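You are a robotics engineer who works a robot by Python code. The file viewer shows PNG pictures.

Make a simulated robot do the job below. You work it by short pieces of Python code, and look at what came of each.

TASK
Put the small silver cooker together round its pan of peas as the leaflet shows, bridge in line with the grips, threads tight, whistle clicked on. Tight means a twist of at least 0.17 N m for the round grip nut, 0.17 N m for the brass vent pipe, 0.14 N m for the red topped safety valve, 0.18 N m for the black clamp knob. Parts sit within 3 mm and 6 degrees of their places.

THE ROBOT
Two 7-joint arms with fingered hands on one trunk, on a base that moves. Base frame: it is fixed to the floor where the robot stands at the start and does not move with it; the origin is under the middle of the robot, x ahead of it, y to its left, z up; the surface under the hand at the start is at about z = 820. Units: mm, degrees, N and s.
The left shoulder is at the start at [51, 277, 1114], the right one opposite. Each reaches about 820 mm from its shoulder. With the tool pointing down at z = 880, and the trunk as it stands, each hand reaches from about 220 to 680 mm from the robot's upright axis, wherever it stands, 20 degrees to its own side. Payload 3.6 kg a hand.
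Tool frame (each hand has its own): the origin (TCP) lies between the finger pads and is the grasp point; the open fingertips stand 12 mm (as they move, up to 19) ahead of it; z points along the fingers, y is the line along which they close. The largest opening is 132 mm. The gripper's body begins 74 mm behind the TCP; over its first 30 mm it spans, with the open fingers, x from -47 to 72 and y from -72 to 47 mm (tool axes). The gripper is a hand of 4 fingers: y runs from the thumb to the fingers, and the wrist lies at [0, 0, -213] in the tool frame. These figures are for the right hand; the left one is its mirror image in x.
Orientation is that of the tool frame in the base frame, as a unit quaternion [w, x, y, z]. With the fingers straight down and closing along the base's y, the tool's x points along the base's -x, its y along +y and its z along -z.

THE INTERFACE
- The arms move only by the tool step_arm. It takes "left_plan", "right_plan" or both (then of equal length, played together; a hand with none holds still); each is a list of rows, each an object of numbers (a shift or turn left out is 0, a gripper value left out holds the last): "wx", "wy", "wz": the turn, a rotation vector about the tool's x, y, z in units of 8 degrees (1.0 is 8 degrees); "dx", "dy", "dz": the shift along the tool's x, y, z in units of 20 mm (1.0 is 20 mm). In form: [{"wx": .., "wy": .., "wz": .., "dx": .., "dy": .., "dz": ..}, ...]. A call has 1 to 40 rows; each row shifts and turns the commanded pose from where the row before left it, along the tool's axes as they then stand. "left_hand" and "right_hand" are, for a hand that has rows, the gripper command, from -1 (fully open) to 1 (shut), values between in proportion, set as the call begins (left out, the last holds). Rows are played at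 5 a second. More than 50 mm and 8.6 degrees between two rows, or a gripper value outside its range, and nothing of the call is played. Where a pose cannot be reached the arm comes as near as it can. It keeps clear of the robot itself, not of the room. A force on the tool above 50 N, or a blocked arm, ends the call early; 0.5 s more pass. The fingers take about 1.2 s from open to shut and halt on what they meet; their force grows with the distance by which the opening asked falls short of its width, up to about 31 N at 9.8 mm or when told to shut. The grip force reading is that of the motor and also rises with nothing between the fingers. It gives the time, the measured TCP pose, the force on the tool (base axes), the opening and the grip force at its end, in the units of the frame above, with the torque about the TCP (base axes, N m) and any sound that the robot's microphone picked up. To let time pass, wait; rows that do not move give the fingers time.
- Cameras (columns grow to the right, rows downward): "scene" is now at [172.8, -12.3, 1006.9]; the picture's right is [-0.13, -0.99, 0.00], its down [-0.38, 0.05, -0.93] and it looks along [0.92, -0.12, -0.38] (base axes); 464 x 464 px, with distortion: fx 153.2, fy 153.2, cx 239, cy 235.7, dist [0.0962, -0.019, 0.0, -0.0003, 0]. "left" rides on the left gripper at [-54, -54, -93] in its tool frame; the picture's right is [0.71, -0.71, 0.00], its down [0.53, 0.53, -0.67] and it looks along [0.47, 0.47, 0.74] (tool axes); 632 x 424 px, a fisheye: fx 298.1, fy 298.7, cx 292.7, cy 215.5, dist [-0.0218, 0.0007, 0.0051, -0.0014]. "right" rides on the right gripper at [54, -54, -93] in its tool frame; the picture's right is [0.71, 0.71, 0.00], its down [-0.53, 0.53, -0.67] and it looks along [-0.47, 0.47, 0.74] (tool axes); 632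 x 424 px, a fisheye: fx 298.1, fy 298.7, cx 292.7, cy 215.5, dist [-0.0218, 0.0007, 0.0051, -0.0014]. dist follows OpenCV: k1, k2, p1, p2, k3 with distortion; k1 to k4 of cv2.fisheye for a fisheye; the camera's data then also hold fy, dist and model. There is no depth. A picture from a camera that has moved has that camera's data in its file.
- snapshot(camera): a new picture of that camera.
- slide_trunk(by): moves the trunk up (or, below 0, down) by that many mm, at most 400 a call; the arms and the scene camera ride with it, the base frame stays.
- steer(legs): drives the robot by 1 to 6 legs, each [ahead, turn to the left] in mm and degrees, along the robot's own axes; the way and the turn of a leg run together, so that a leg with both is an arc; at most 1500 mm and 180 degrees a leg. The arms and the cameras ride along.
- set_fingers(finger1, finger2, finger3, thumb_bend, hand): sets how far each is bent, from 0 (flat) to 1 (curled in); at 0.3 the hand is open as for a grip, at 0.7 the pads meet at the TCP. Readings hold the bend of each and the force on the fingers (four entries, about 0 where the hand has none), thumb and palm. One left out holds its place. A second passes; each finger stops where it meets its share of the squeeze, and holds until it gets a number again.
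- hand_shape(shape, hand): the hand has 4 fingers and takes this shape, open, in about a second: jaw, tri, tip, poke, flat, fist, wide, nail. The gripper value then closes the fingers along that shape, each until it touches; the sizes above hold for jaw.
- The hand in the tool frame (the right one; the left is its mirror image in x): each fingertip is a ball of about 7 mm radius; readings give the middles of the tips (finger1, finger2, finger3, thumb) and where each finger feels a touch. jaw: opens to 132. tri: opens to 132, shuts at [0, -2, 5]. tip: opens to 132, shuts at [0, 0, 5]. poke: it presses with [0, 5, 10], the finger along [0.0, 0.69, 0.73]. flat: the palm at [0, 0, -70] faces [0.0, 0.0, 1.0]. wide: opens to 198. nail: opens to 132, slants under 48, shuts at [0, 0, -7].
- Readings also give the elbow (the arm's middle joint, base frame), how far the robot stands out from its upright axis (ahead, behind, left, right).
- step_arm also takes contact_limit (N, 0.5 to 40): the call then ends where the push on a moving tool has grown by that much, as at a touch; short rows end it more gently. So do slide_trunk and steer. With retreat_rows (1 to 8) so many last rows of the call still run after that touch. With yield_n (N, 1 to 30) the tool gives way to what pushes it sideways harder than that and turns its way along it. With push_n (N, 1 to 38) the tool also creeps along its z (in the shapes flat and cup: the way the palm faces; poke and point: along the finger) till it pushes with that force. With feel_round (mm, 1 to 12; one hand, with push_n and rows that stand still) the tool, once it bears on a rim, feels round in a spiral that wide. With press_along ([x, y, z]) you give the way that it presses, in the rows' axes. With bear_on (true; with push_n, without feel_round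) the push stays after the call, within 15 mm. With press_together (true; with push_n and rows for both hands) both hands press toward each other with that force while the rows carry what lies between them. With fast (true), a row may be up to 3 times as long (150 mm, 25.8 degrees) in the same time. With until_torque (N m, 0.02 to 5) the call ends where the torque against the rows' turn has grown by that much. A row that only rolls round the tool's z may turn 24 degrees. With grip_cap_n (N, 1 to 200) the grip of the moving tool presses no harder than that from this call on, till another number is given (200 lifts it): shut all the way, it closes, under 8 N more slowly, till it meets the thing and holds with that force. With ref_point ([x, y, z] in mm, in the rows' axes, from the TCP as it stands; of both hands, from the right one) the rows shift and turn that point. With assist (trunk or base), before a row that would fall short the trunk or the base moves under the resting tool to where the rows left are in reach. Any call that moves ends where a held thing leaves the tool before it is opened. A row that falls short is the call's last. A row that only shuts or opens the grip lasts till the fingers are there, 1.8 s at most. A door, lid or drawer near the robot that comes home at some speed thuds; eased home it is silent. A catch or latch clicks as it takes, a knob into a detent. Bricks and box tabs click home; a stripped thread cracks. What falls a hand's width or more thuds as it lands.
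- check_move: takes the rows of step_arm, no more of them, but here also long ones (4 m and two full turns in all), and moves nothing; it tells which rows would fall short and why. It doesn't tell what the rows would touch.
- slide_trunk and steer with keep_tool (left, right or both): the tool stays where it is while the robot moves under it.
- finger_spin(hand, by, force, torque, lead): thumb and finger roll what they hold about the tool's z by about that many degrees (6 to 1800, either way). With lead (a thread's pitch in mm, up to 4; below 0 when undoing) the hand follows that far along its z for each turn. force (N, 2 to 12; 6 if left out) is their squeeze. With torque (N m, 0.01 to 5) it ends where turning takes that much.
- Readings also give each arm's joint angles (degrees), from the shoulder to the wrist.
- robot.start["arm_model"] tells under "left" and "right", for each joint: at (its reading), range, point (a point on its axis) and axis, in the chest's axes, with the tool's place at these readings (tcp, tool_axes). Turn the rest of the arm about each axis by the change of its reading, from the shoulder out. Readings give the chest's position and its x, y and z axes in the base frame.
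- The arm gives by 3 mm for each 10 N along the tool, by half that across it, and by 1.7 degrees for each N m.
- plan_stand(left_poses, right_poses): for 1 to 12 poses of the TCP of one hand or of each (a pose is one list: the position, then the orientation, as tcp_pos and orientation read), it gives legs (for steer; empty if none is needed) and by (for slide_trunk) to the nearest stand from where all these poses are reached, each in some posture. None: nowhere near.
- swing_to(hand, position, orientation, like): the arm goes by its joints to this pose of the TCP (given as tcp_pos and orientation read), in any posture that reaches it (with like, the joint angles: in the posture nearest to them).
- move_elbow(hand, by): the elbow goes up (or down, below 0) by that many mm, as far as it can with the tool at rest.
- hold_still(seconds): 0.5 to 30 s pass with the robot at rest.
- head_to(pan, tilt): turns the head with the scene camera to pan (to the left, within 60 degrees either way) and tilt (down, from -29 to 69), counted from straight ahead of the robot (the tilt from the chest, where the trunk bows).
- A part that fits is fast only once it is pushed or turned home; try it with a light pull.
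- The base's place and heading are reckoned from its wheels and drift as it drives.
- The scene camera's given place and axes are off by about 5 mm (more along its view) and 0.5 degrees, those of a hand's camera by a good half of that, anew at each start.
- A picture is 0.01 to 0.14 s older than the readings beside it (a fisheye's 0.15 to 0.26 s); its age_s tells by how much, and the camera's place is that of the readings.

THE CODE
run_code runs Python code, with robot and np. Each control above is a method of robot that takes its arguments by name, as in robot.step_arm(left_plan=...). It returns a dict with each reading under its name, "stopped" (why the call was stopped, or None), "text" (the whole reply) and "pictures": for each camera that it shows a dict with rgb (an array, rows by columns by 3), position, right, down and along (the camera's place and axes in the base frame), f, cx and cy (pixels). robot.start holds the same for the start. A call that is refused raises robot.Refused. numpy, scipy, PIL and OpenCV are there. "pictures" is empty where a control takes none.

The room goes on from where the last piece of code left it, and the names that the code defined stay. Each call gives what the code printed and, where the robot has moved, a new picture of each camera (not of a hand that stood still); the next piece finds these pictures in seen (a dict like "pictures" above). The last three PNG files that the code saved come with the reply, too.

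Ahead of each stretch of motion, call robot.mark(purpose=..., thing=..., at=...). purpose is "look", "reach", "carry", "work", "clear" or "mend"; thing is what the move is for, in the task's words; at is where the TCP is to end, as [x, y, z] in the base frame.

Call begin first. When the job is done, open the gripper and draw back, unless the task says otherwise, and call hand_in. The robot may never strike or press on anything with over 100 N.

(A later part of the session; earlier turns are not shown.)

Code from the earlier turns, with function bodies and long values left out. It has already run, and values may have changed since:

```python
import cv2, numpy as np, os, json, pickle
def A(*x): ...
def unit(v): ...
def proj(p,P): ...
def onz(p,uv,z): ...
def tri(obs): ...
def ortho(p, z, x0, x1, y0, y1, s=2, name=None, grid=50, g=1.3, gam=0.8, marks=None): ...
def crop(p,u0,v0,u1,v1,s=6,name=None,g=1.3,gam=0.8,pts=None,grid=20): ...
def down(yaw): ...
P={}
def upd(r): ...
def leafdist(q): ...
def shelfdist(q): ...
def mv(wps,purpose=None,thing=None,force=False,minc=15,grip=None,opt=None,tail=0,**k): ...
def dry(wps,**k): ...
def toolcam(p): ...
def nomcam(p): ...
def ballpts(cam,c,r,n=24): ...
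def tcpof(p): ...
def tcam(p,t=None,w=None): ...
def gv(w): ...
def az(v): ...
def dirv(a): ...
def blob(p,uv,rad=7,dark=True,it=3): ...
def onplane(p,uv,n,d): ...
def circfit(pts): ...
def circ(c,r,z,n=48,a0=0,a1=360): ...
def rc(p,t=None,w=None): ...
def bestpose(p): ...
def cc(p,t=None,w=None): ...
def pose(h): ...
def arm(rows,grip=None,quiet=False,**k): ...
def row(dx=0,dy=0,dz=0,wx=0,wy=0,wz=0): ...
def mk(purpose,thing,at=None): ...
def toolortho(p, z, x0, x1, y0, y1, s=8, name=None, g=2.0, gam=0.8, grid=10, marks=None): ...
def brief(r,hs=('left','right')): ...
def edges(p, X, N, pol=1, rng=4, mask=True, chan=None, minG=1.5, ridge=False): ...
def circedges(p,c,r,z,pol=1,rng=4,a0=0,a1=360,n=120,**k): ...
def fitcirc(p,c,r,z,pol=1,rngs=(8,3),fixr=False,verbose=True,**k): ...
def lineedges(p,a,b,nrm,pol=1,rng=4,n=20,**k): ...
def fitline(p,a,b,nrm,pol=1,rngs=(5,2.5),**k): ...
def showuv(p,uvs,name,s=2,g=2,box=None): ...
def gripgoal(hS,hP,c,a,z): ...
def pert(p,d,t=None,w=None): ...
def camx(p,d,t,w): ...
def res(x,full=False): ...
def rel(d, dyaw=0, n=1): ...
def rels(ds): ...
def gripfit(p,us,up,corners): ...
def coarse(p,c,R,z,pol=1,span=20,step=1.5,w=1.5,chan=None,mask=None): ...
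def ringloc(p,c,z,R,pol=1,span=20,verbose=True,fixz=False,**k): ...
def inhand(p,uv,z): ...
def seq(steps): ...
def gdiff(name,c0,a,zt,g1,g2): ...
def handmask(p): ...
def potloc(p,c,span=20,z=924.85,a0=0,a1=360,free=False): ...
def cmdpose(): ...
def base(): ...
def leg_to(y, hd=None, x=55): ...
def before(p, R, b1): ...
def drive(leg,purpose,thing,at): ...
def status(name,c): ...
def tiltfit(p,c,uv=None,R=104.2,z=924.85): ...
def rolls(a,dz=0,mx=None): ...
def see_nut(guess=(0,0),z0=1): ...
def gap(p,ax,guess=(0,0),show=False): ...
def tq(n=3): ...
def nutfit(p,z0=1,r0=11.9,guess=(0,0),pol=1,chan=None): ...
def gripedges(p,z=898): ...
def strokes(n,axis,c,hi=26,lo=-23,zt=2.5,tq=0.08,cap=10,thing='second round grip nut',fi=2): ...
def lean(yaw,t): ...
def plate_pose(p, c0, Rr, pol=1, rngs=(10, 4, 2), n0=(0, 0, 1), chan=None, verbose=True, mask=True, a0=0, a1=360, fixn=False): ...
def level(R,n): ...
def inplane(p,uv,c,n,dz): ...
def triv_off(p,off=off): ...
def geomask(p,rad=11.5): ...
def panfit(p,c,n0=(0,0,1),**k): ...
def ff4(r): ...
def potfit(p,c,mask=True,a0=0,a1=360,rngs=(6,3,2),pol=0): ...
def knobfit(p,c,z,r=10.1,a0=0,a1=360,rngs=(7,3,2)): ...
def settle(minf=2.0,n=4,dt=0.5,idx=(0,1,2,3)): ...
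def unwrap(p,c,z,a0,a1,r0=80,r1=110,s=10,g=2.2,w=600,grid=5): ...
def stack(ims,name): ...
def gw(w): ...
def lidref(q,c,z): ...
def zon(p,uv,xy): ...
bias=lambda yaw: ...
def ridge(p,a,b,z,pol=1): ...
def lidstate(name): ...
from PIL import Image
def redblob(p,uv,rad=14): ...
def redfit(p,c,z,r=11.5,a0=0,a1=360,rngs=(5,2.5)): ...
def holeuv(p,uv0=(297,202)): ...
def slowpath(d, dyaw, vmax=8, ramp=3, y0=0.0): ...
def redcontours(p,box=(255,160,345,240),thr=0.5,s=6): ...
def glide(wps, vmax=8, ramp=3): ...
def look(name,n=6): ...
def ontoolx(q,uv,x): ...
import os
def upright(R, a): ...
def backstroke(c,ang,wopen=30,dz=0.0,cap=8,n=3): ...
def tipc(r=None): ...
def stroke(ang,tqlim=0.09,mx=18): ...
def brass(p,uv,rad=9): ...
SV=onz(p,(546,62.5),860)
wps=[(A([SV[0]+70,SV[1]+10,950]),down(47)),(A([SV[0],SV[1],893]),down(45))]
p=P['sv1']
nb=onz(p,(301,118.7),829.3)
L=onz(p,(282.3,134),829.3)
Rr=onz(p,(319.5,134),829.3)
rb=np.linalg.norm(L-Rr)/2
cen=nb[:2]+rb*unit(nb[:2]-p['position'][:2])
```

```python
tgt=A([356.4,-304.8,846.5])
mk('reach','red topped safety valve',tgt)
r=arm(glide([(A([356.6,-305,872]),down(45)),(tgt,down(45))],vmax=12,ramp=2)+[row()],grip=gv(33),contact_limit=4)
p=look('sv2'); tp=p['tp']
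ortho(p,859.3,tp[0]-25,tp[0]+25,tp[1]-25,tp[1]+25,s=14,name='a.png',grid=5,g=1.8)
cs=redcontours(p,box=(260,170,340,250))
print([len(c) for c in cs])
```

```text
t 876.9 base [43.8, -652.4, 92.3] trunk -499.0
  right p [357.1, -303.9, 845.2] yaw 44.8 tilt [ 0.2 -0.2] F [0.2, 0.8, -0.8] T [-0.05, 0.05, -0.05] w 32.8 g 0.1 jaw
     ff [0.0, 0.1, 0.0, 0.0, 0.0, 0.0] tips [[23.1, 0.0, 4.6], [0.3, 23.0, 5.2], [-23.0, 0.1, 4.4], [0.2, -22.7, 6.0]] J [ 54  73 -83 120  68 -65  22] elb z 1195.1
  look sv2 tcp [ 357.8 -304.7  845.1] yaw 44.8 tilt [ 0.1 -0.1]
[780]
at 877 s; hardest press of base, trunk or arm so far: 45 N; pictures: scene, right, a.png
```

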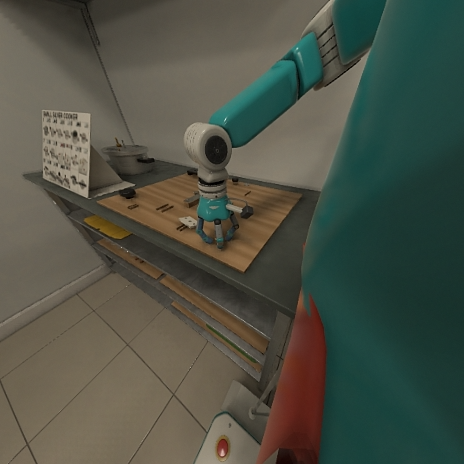

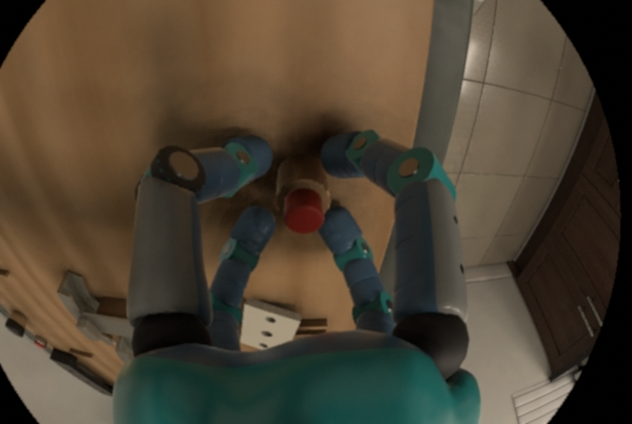

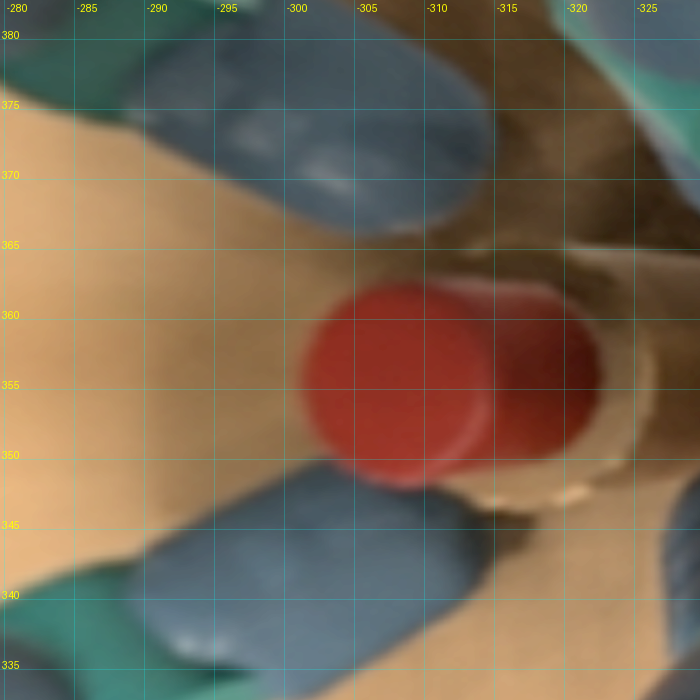

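```python
r=arm(seq([(-1.5,-0.2,0.6)])+[row()],quiet=True)
r=arm([row()]*3,grip=1,grip_cap_n=9)
r=settle(3)
p=look('sv3')
mk('carry','red topped safety valve',[640,-290,1020])
r=arm(seq([(0,0,5),(0,0,9),(1,0,10)])+[row()])
p=look('sv4')
def pair(names,box,s=6,g=2.2,name='a.png',grid=10):
    ims=[]
    for nm in names:
        crop(P[nm],*box,s=s,name='t.png',g=g,grid=grid); ims.append(Image.open('t.png').copy())
    w,h=ims[0].size; Wd=Image.new('RGB',(w*len(ims),h))
    for i,im in enumerate(ims): Wd.paste(im,(w*i,0))
    Wd.save(name); os.remove('t.png')
pair(['sv3','sv4'],(255,135,345,245),s=7)
```

```text
t 878.8 base [43.8, -652.4, 92.2] trunk -499.0
  right p [357.4, -304.1, 845.2] yaw 44.8 tilt [ 0.2 -0.2] F [2.0, 0.5, -0.6] T [0.01, 0.0, 0.0] w 15.2 g 5.8 jaw
     ff [8.0, 7.6, 6.5, 0.0, 9.6, 0.0] tips [[17.7, 0.5, 5.5], [-0.9, 15.0, 4.4], [-12.0, -0.1, 5.5], [-0.2, -14.2, 6.5]] J [ 54  73 -83 120  68 -65  22] elb z 1192.2
  >> left_mean force: [0.14, -0.07, 0.15]
  >> right_mean force: [0.49, -0.32, 0.31]
  >> right_touch: [[13.6, 0.2, 5.2], [1.5, 9.9, 5.6], [-7.5, 0.1, 5.1], [2.6, -11.4, 5.4]]
  t 879.3 ff [6.2 6.2 4.9 8.2] w 15.2 g 7.7 F [2.1, 0.34, 0.21] tips [[17.7, 0.5, 5.5], [-0.9, 15.0, 4.4], [-14.3, 0.4, 4.6], [0.4, -15.5, 5.7]]
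  look sv3 tcp [ 357.9 -303.5  845.2] yaw 44.8 tilt [ 0.1 -0.1]
t 880.6 base [43.8, -652.4, 92.2] trunk -499.0
  right p [359.1, -304.7, 869.0] yaw 44.8 tilt [ 0.2 -0.2] F [-0.6, -0.3, -12.2] T [0.04, 0.0, -0.02] w 14.4 g 9.0 jaw
     ff [8.3, 7.5, 5.6, 0.0, 8.1, 0.0] tips [[17.7, 0.5, 5.5], [0.6, 14.1, 6.4], [-11.2, 0.4, 5.1], [-0.3, -14.1, 5.8]] J [ 56  75 -82 123  70 -67  21] elb z 1207.2
  >> right_touch: [[14.3, -0.5, 5.4], [2.0, 10.9, 5.8], [-8.7, 0.4, 4.6], [1.5, -10.2, 6.4]]
  look sv4 tcp [ 359.1 -303.6  868.8] yaw 44.8 tilt [ 0.1 -0.1]
at 881 s; hardest press of base, trunk or arm so far: 45 N; pictures: scene, right, a.png
```

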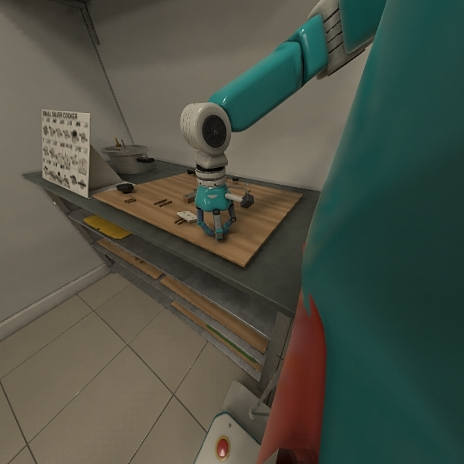

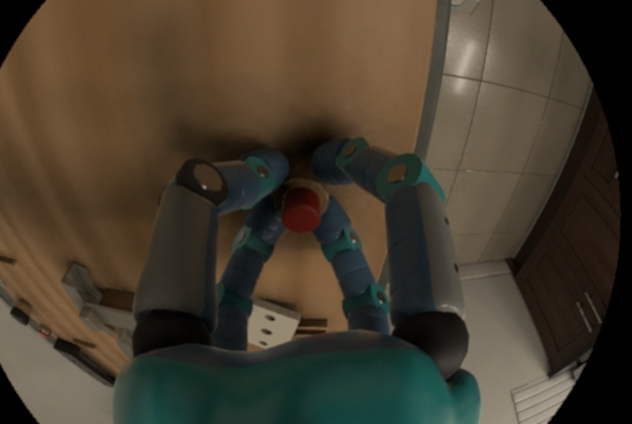

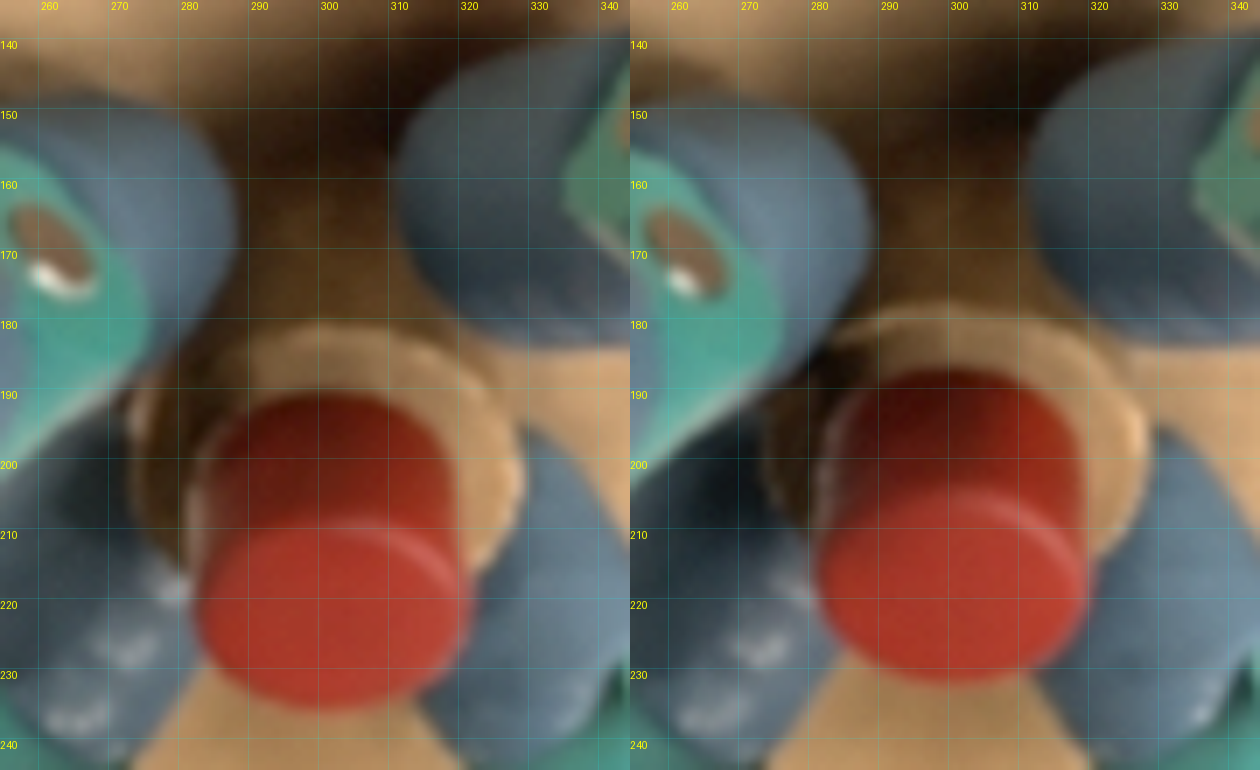

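```python
mk('mend','board with the parts',[357.4,-304,845.2])
p0,R0=pose('right')
r=arm(seq([(-0.1,0,-1.5),(-0.15,0,-2.5)]+[(-0.17,0,-3)]*5+[(0,0,-2),(0,0,-1.5),(0,0,-1)])+[row()]*2)
print(r['right_force'],r.get('right_mean force'))
```

```text
t 883.5 base [43.8, -652.4, 92.2] trunk -499.0
  right p [357.8, -304.3, 846.6] yaw 44.8 tilt [ 0.2 -0.2] F [0.4, 1.0, -5.6] T [-0.01, -0.02, 0.0] w 14.9 g 9.5 jaw
     ff [9.1, 9.0, 5.1, 0.0, 9.4, 0.0] tips [[17.7, 0.5, 5.5], [0.6, 14.1, 6.4], [-12.4, -0.4, 4.5], [-0.3, -14.1, 5.8]] J [ 53  73 -82 121  68 -65  22] elb z 1192.0
  >> left_mean force: [-0.1, 0.08, 0.11]
  >> right_mean force: [0.32, 0.38, -5.45]
  >> right_touch: [[13.6, -0.1, 4.8], [2.2, 11.3, 6.0], [-7.9, 0.0, 4.2], [2.0, -9.5, 6.1]]
[0.4, 1.0, -5.6] [0.32, 0.38, -5.45]
at 884 s; hardest press of base, trunk or arm so far: 45 N; pictures: scene, right
```

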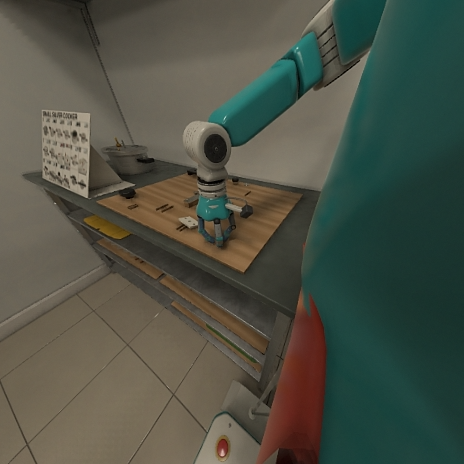

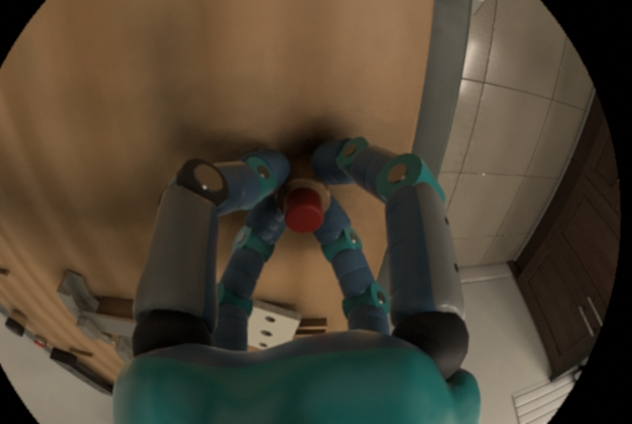

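```python
r=arm(seq([(0,0,-0.8),(0,0,-0.7)])+[row()]*2)
r=arm([row()]*4,grip=gv(34))
r=upd(robot.hold_still(seconds=0.5))
p=look('sv5')
pair(['sv2','sv5'],(0,180,340,380),s=2,g=1.8,name='a.png',grid=50)
for nm in ['L0','pl0','pl1','pl2','pl3','pl4','pn1','pn3','t0','t1','b3','L1','L3']:
    q=P[nm]; uv=proj(q,A([780,-15,845])); print(nm,q['position'].round(),uv.round(),round(np.linalg.norm(q['position']-A([780,-15,845]))))
```

```text
t 884.8 base [43.8, -652.4, 92.2] trunk -499.0
  right p [357.8, -304.6, 846.7] yaw 44.8 tilt [ 0.2 -0.2] F [-0.6, 0.8, -5.1] T [0.02, -0.01, 0.02] w 13.8 g 9.4 jaw
     ff [9.2, 8.8, 4.6, 0.0, 9.0, 0.0] tips [[17.7, 0.5, 5.5], [0.3, 13.7, 5.4], [-12.4, 0.5, 5.7], [-0.3, -14.1, 5.8]] J [ 53  73 -82 121  68 -65  22] elb z 1192.0
  >> left_mean force: [0.4, 0.16, 0.09]
  >> right_mean force: [0.08, 0.13, -4.61]
  >> right_touch: [[14.3, 0.0, 4.7], [1.5, 9.5, 6.4], [-7.6, -0.3, 5.0], [2.2, -10.4, 6.8]]
t 887.4 base [43.8, -652.4, 92.2] trunk -502.0
  right p [357.1, -305.1, 846.6] yaw 44.8 tilt [ 0.2 -0.2] F [-0.4, -0.8, -0.1] T [0.0, -0.02, -0.01] w 34.2 g 0.1 jaw
     ff [0.1, 0.1, 0.1, 0.0, 0.1, 0.1] tips [[24.3, 0.0, 4.6], [0.4, 23.5, 5.8], [-23.9, -0.4, 5.1], [0.0, -23.6, 5.0]] J [ 53  73 -82 121  68 -65  22] elb z 1190.0
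  >> left_mean force: [0.12, 0.06, -0.03]
  >> right_mean force: [0.3, 0.12, -1.29]
  look sv5 tcp [ 357.4 -304.8  846.8] yaw 44.8 tilt [ 0.1 -0.1]
L0 [ 639.  -39. 1080.] [163. 110.] 275
pl0 [ 615. -240. 1092.] [251. 248.] 373
pl1 [ 603. -186.  970.] [196. 314.] 276
pl2 [ 602. -184.  945.] [189. 338.] 265
pl3 [ 603. -184.  945.] [189. 337.] 265
pl4 [ 602. -185.  965.] [193. 318.] 274
pn1 [ 655. -372.  990.] [321. 354.] 405
pn3 [ 653. -372.  969.] [320. 369.] 399
t0 [ 585. -321. 1099.] [253. 281.] 443
t1 [ 420. -379.  981.] [178. 396.] 529
b3 [ 589. -328. 1096.] [270. 285.] 445
L1 [ 494.   67. 1012.] [133. 277.] 341
L3 [494.  68. 982.] [123. 300.] 327
at 888 s; hardest press of base, trunk or arm so far: 45 N; pictures: scene, right, a.png
```

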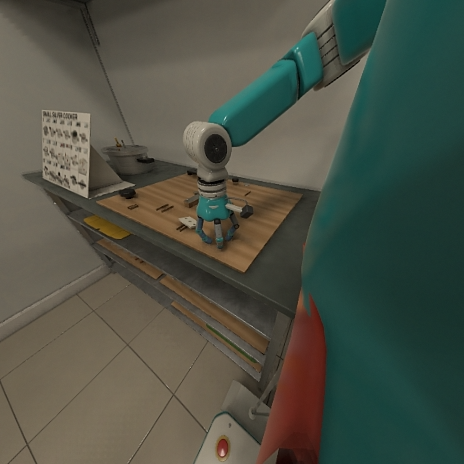

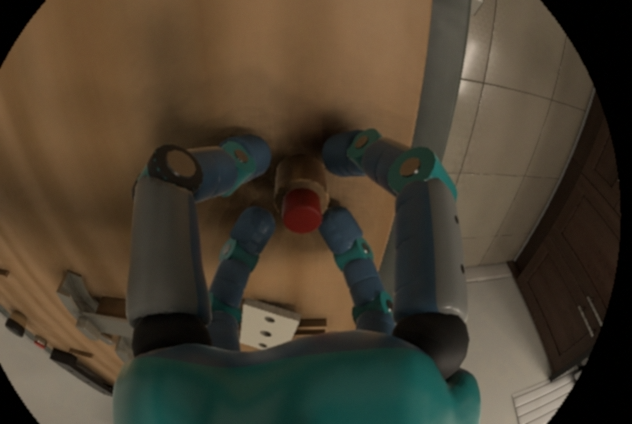

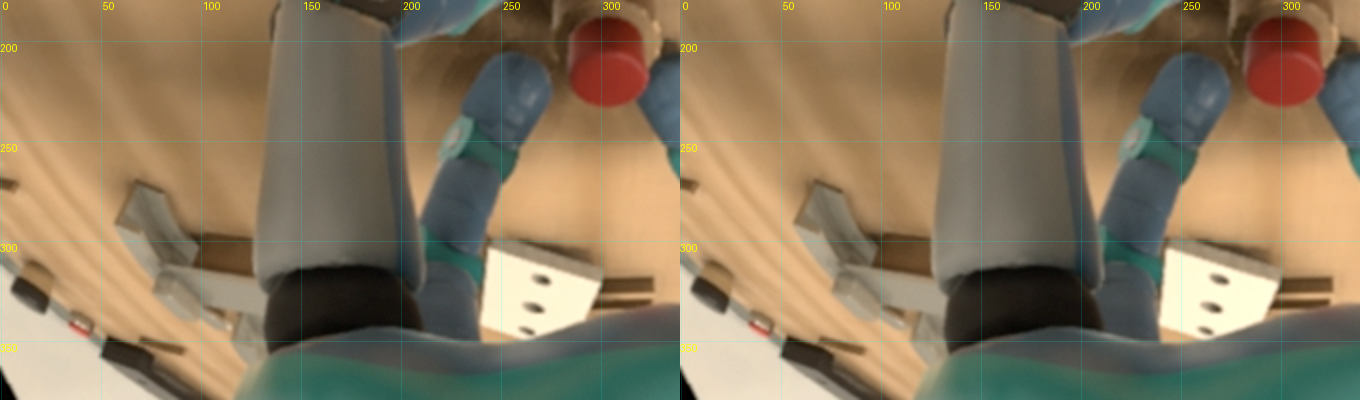

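```python
ims=[]
for nm,uv in [('L0',(165,115)),('sv5',(40,343)),('pl0',(251,248)),('pl1',(196,314)),('pl2',(189,338)),('t0',(253,281))]:
    u,v=uv; crop(P[nm],u-30,v-30,u+30,v+30,s=7,name='t.png',g=1.8,grid=20); ims.append(Image.open('t.png').copy())
Wd=Image.new('RGB',(1260,840))
for i,im in enumerate(ims): Wd.paste(im,(420*(i%3),420*(i//3)))
Wd.save('a.png'); os.remove('t.png')
for nm in ['lf1','lf2','lf3']: print(nm,P[nm]['rgb'].shape,P[nm]['position'])
crop(P['lf2'],0,0,632,424,s=2,name='b.png',g=1.4,grid=100)
crop(P['lf3'],0,0,632,424,s=2,name='c.png',g=1.4,grid=100)
```

```text
lf1 (424, 632, 3) [ 260.2  368.7 1077.2]
lf2 (424, 632, 3) [ 265.5  491.1 1079.9]
lf3 (424, 632, 3) [ 249.7  556.  1075.4]
at 888 s; hardest press of base, trunk or arm so far: 45 N; pictures: a.png, b.png, c.png
```

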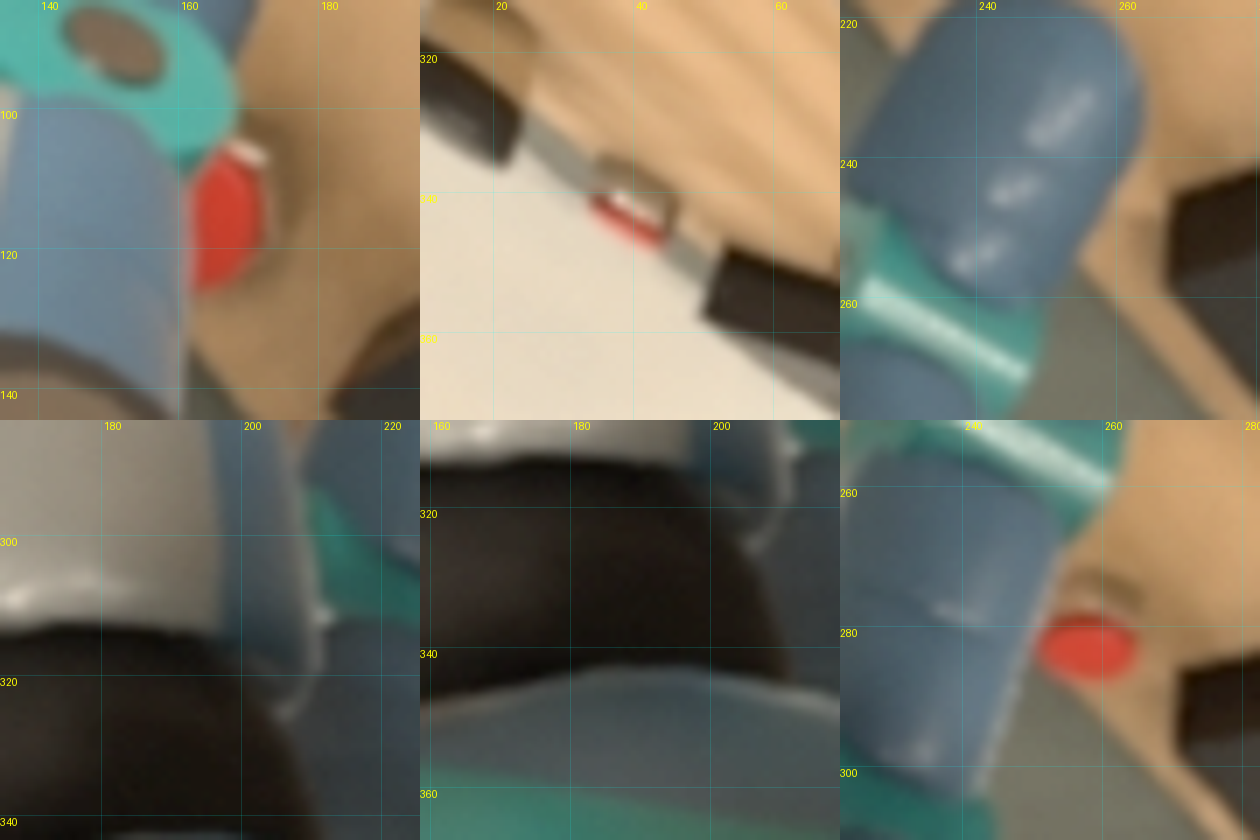

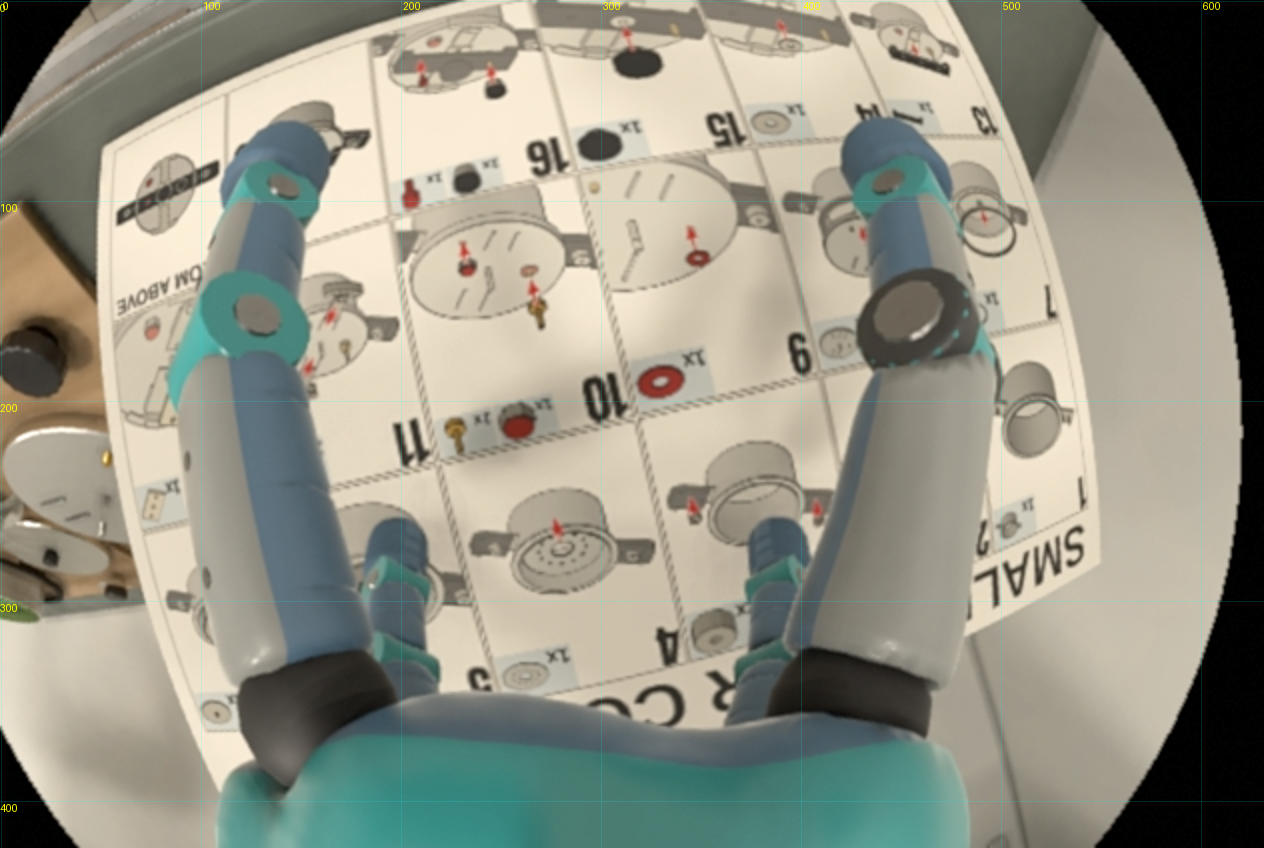

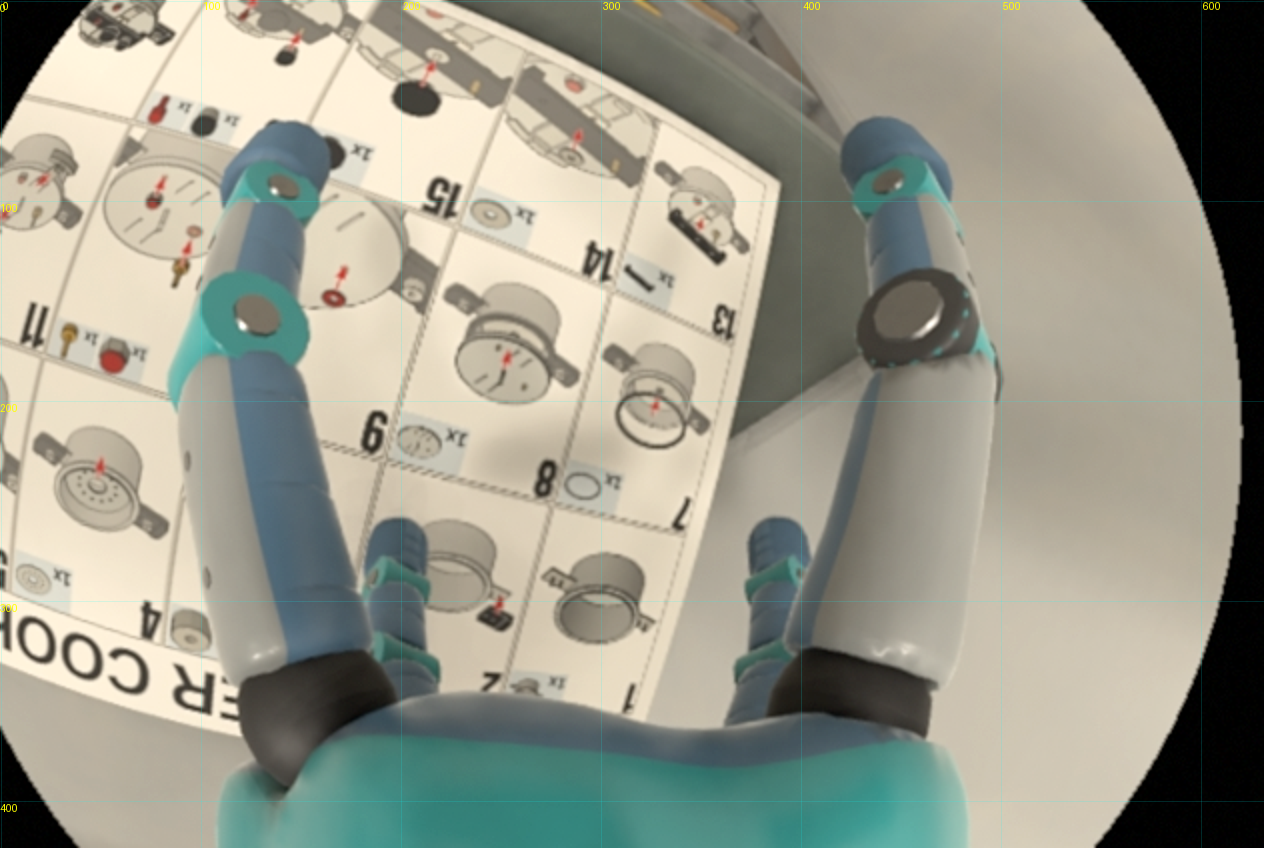

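```python
wps=[(A([360,-304,895]),down(45)),(A([480,-300,960]),down(45)),(A([735,-310,965]),down(45))]
r=mv(wps,'reach','red topped safety valve',step=45)
if r is not None and not r['stopped']:
    leg,b1=leg_to(-375,x=38); print(leg,b1)
    r=drive(leg,'reach','red topped safety valve',[745,-45,965])
    r=upd(robot.hold_still(seconds=0.5))
    p=look('sv6')
    crop(p,0,0,632,424,s=2,name='a.png',g=1.5,grid=100)
```

```text
clear: shelf 117 leaflet arm 526 hand 508 | elbow z 1205..1310 end [ 626. -550. 1296.] J [ 51. 103. -82.  76. 115. -63. -64.] err 0.0
t 890.8 base [43.8, -652.4, 92.2] trunk -502.0
  right p [734.2, -308.6, 962.8] yaw 44.8 tilt [-0.3  0.2] F [0.2, 0.3, 0.5] T [0.0, -0.01, -0.02] w 34.2 g 0.1 jaw
     ff [0.1, 0.0, 0.0, 0.0, 0.0, 0.0] tips [[24.3, 0.0, 4.6], [0.4, 23.5, 5.8], [-23.9, -0.4, 5.1], [0.0, -23.6, 5.0]] J [ 46 103 -77  75 115 -64 -64] elb z 1293.7
[277.4, -2.004418827975371] [  38.   -375.06   90.2 ]
t 892.8 base [36.3, -375.6, 90.3] trunk -502.0
  right p [736.3, -52.4, 962.3] yaw 42.8 tilt [-0.4  0.1] F [0.5, 0.0, -0.1] T [0.03, 0.0, 0.02] w 34.2 g 0.0 jaw
     ff [0.1, 0.0, 0.0, 0.1, 0.0, 0.1] tips [[24.3, 0.0, 4.6], [0.4, 23.5, 5.8], [-23.9, -0.4, 5.1], [0.0, -23.6, 5.0]] J [ 46 103 -77  75 114 -64 -64] elb z 1293.6
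  look sv6 tcp [735.4 -50.4 961.8] yaw 43.0 tilt [-0.3  0.1]
at 893 s; hardest press of base, trunk or arm so far: 45 N; pictures: scene, right, left, a.png
```

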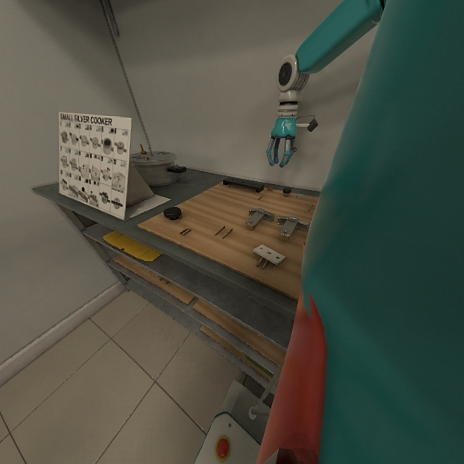

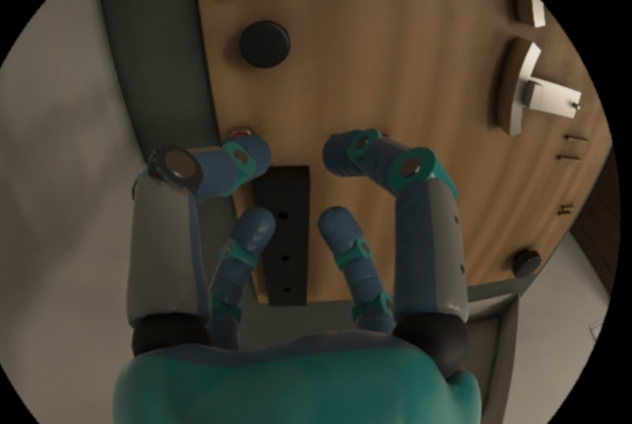

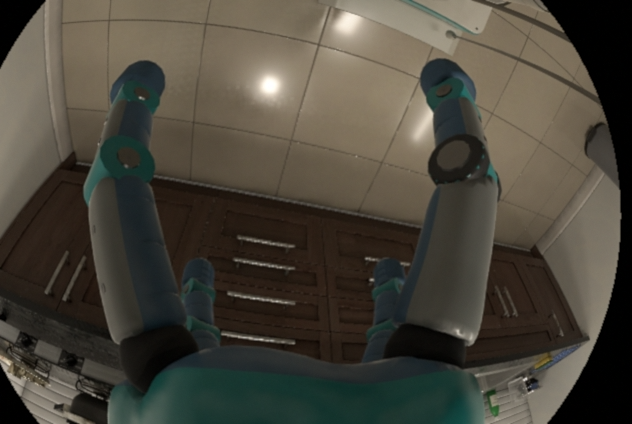

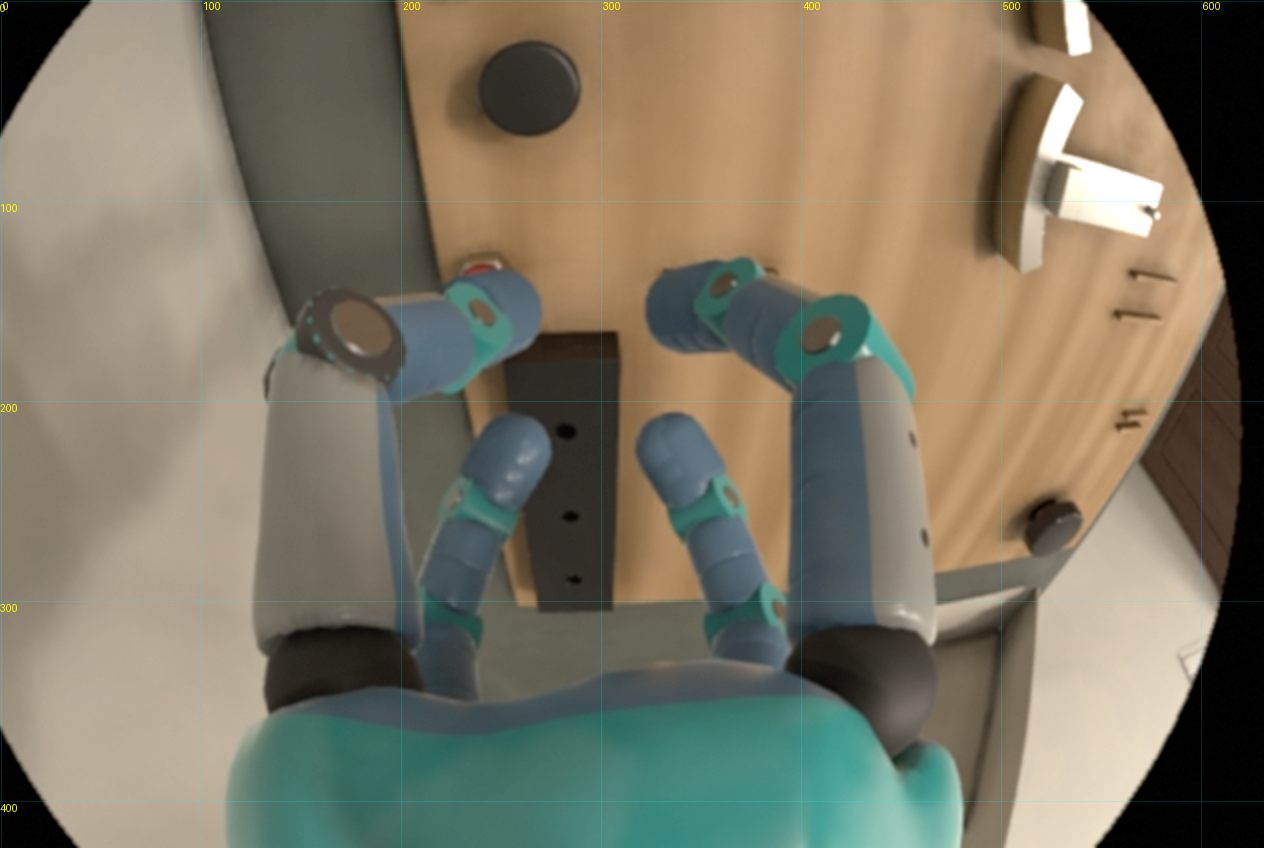

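```python
p=P['sv6']
nb=onz(p,(241,127),830); print(nb, 'bridge end',onz(p,(285,166),830),onz(p,(285,178.5),848),'whistle',onz(p,(264,45),865))
SV=A([nb[0]+2,nb[1]+11.5])
wps=[(A([SV[0]-6,SV[1]-6,915]),down(45)),(A([SV[0],SV[1],878]),down(45))]
r=mv(wps,'reach','red topped safety valve',step=30,tail=2,grip=gv(33))
p=look('sv7'); tp=p['tp']
crop(p,200,90,400,300,s=5,name='a.png',g=2,grid=20)
```

```text
[780.08 -26.04 830.  ] bridge end [745.33  14.88 830.  ] [745.16  16.09 848.  ] whistle [752.44 -99.35 865.  ]
clear: shelf 146 leaflet arm 350 hand 356 | elbow z 1198..1281 end [ 603. -214. 1199.] J [ 44.  80. -77.  40. 117. -65. -81.] err 0.0
t 894.9 base [36.3, -375.7, 90.4] trunk -502.0
  right p [784.1, -13.3, 876.6] yaw 44.9 tilt [ 0.1 -0.2] F [0.3, 0.5, 0.4] T [0.01, 0.0, -0.03] w 33.9 g 0.0 jaw
     ff [0.1, 0.0, 0.0, 0.1, 0.1, 0.1] tips [[24.3, 0.0, 4.6], [0.4, 23.5, 5.8], [-23.9, -0.4, 5.1], [-0.1, -22.7, 4.8]] J [ 43  80 -75  39 116 -66 -82] elb z 1198.9
  >> left_mean force: [-0.13, -0.04, 0.01]
  >> right_mean force: [0.31, 0.33, 0.35]
  look sv7 tcp [784.2 -14.  877. ] yaw 44.8 tilt [ 0.1 -0.2]
at 895 s; hardest press of base, trunk or arm so far: 45 N; pictures: scene, right, a.png
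```

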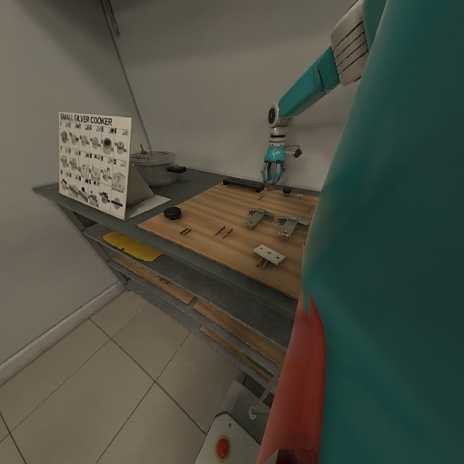

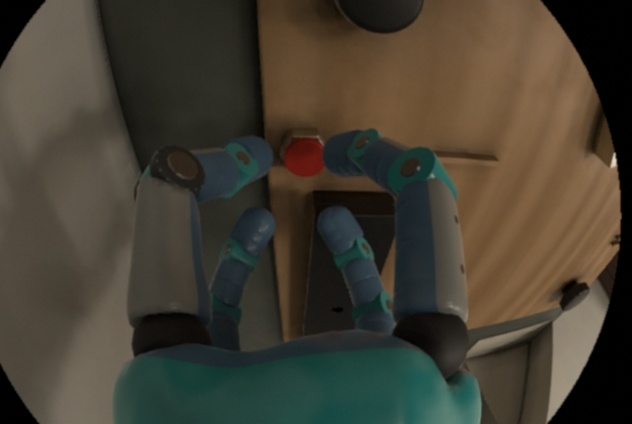

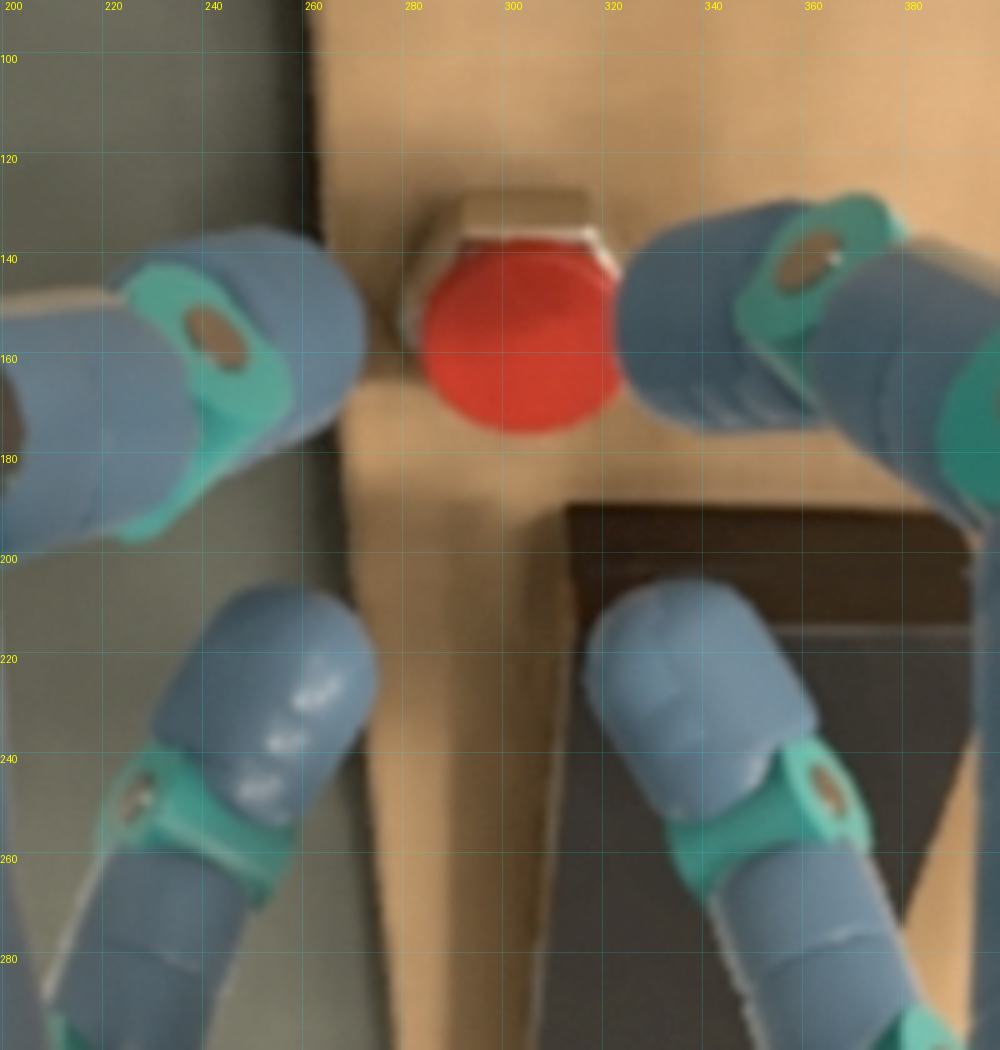

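```python
p=P['sv7']
a_=onz(p,(291.5,127.5),829.3); b_=onz(p,(317,127.5),829.3); print(a_,b_,np.linalg.norm(a_-b_))
m=(a_+b_)/2
print('hex top',zon(p,(304.5,136.8),m[:2]))
for z in (840,842,844,846):
    q=np.array([onz(p,uv,z) for uv in [(283.8,158),(304,176.3),(290,171),(319,171),(305,140.5),(290,145.5),(319,145)]]); print(z,circfit(q[:,:2]))
print('bridge',onz(p,(313,190.5),829.3),onz(p,(315,215),848),onz(p,(390,193),829.3))
ortho(p,839,750,810,-45,30,s=12,name='a.png',grid=5,g=2)
```

```text
[786.54 -25.88 829.3 ] [773.22 -25.95 829.3 ] 13.3242389368368
hex top [780.14 -25.89 840.39]
840 (array([779.79, -12.96,  10.76]), np.float64(0.07170760511306658))
842 (array([779.88, -14.14,  10.6 ]), np.float64(0.07062435175658392))
844 (array([779.97, -15.33,  10.43]), np.float64(0.06954109840015212))
846 (array([780.07, -16.52,  10.27]), np.float64(0.06845784504365983))
bridge [773.88  15.39 829.3 ] [773.63  18.43 848.  ] [725.23  16.81 829.3 ]
at 895 s; hardest press of base, trunk or arm so far: 45 N; pictures: a.png
```

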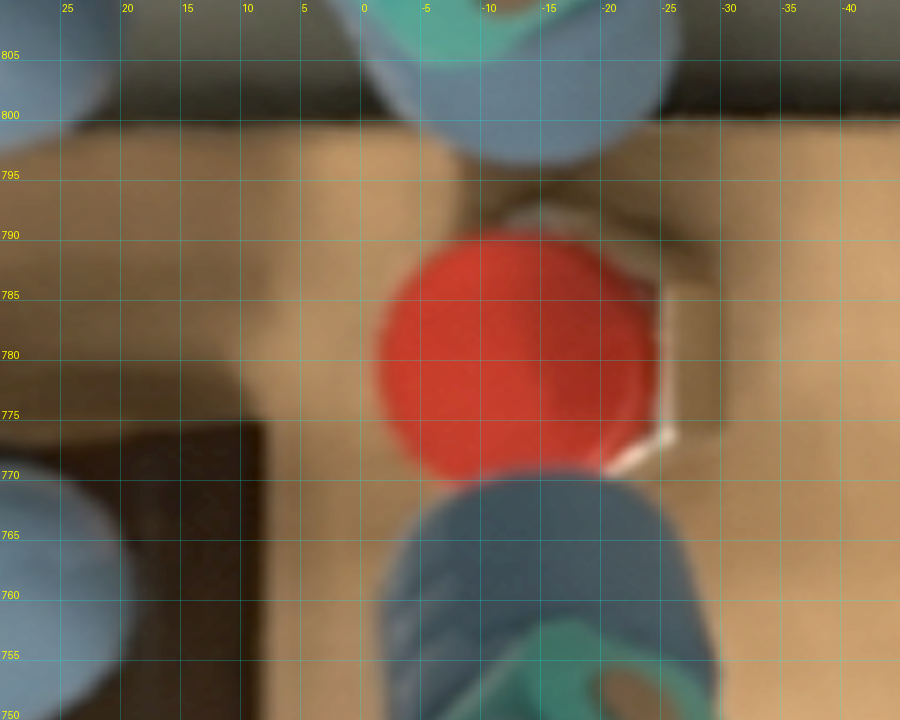

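```python
tgt=A([779.7,-13.4,845.0])
mk('reach','red topped safety valve',tgt)
r=arm(glide([(A([779.7,-13.6,862]),down(57)),(tgt,down(57))],vmax=9,ramp=2)+[row()]*2,contact_limit=3)
p=look('sv8'); tp=p['tp']
ortho(p,842.5,755,805,-40,15,s=14,name='a.png',grid=5,g=2)
```

```text
t 897.2 base [36.3, -375.7, 90.3] trunk -502.0
  right p [777.4, -13.8, 844.4] yaw 57.0 tilt [ 0.1 -0.1] F [-0.8, -0.4, 0.0] T [-0.01, -0.01, 0.01] w 33.9 g 0.1 jaw
     ff [0.0, 0.1, 0.0, 0.1, 0.1, 0.0] tips [[24.3, 0.0, 4.6], [0.4, 23.5, 5.8], [-23.9, -0.4, 5.1], [-0.1, -22.7, 4.8]] J [ 40  76 -73  36 115 -64 -94] elb z 1175.8
  >> left_mean force: [0.36, -0.34, 0.18]
  >> right_mean force: [-0.06, 0.5, 0.3]
  look sv8 tcp [777.7 -14.4 846. ] yaw 57.0 tilt [-0.  0.]
at 897 s; hardest press of base, trunk or arm so far: 45 N; pictures: scene, right, a.png
```

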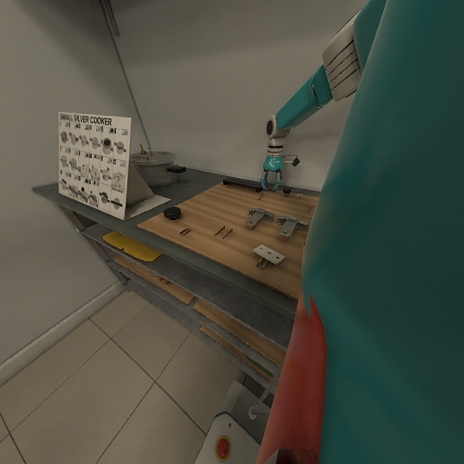

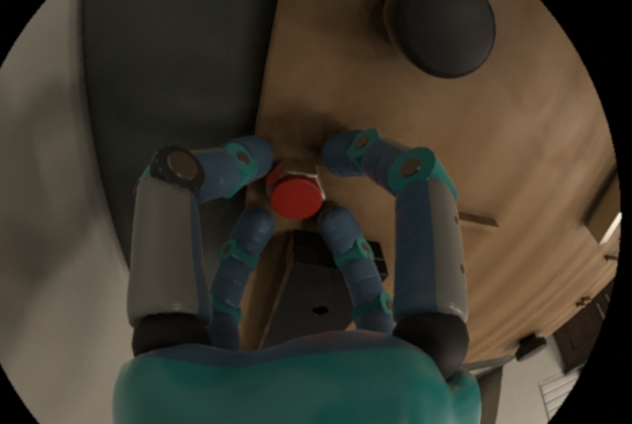

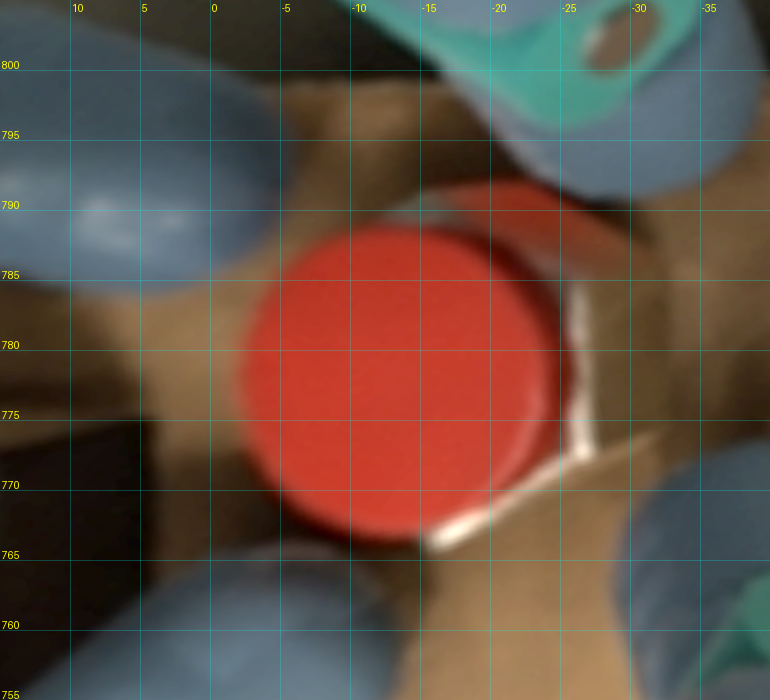

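```python
r=arm(seq([(0,0.5,-1.3)])+[row()],quiet=True,contact_limit=3)
r=arm([row()]*3,grip=1,grip_cap_n=9)
r=settle(3)
p=look('sv9')
mk('carry','red topped safety valve',[650,0,1025])
r=arm(seq([(0,0,4),(0,-1,7),(0,-1,8)])+[row()],contact_limit=5)
p=look('sv10')
pair(['sv9','sv10'],(255,135,345,245),s=7)
```

```text
t 899.4 base [36.3, -375.7, 90.3] trunk -502.0
  right p [779.2, -14.1, 843.7] yaw 57.0 tilt [ 0.1 -0.1] F [-0.2, -0.5, -0.6] T [0.0, 0.0, 0.0] w 22.0 g 9.5 jaw
     ff [7.3, 7.6, 7.4, 0.0, 7.0, 0.0] tips [[16.3, 0.0, 4.3], [-0.8, 15.5, 5.3], [-16.8, 0.2, 5.3], [0.1, -17.2, 5.1]] J [ 40  76 -73  35 116 -64 -95] elb z 1175.7
  >> left_mean force: [-0.11, 0.06, -0.05]
  >> right_mean force: [-0.25, -0.05, 0.34]
  >> right_touch: [[11.3, -0.2, 4.4], [1.0, 11.6, 4.6], [-13.1, 1.2, 5.0], [-0.2, -13.7, 4.8]]
  t 899.9 ff [7.4 7.7 7.4 7.1] w 22.0 g 8.9 F [-0.19, 0.25, 0.21] tips [[16.3, 0.0, 4.3], [-0.8, 15.5, 5.3], [-16.8, 0.2, 5.3], [0.1, -17.2, 5.1]]
  look sv9 tcp [778.3 -14.5 844.2] yaw 57.0 tilt [-0. -0.]
t 901.2 base [36.3, -375.7, 90.3] trunk -502.0
  right p [779.2, -16.0, 864.7] yaw 57.0 tilt [ 0.1 -0.1] F [0.1, 1.1, 0.0] T [-0.03, 0.02, 0.01] w 22.0 g 8.9 jaw
     ff [7.3, 7.6, 7.4, 0.0, 7.0, 0.1] tips [[16.3, 0.0, 4.3], [-0.8, 15.5, 5.3], [-16.8, 0.2, 5.3], [0.1, -17.2, 5.1]] J [ 41  79 -73  40 115 -65 -93] elb z 1190.6
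  >> right_touch: [[12.1, -1.8, 5.4], [0.6, 12.3, 5.0], [-12.9, 1.1, 5.5], [-0.9, -12.9, 5.6]]
  look sv10 tcp [779.6 -17.2 863.8] yaw 57.0 tilt [-0.  -0.1]
at 901 s; hardest press of base, trunk or arm so far: 45 N; pictures: scene, right, a.png
```

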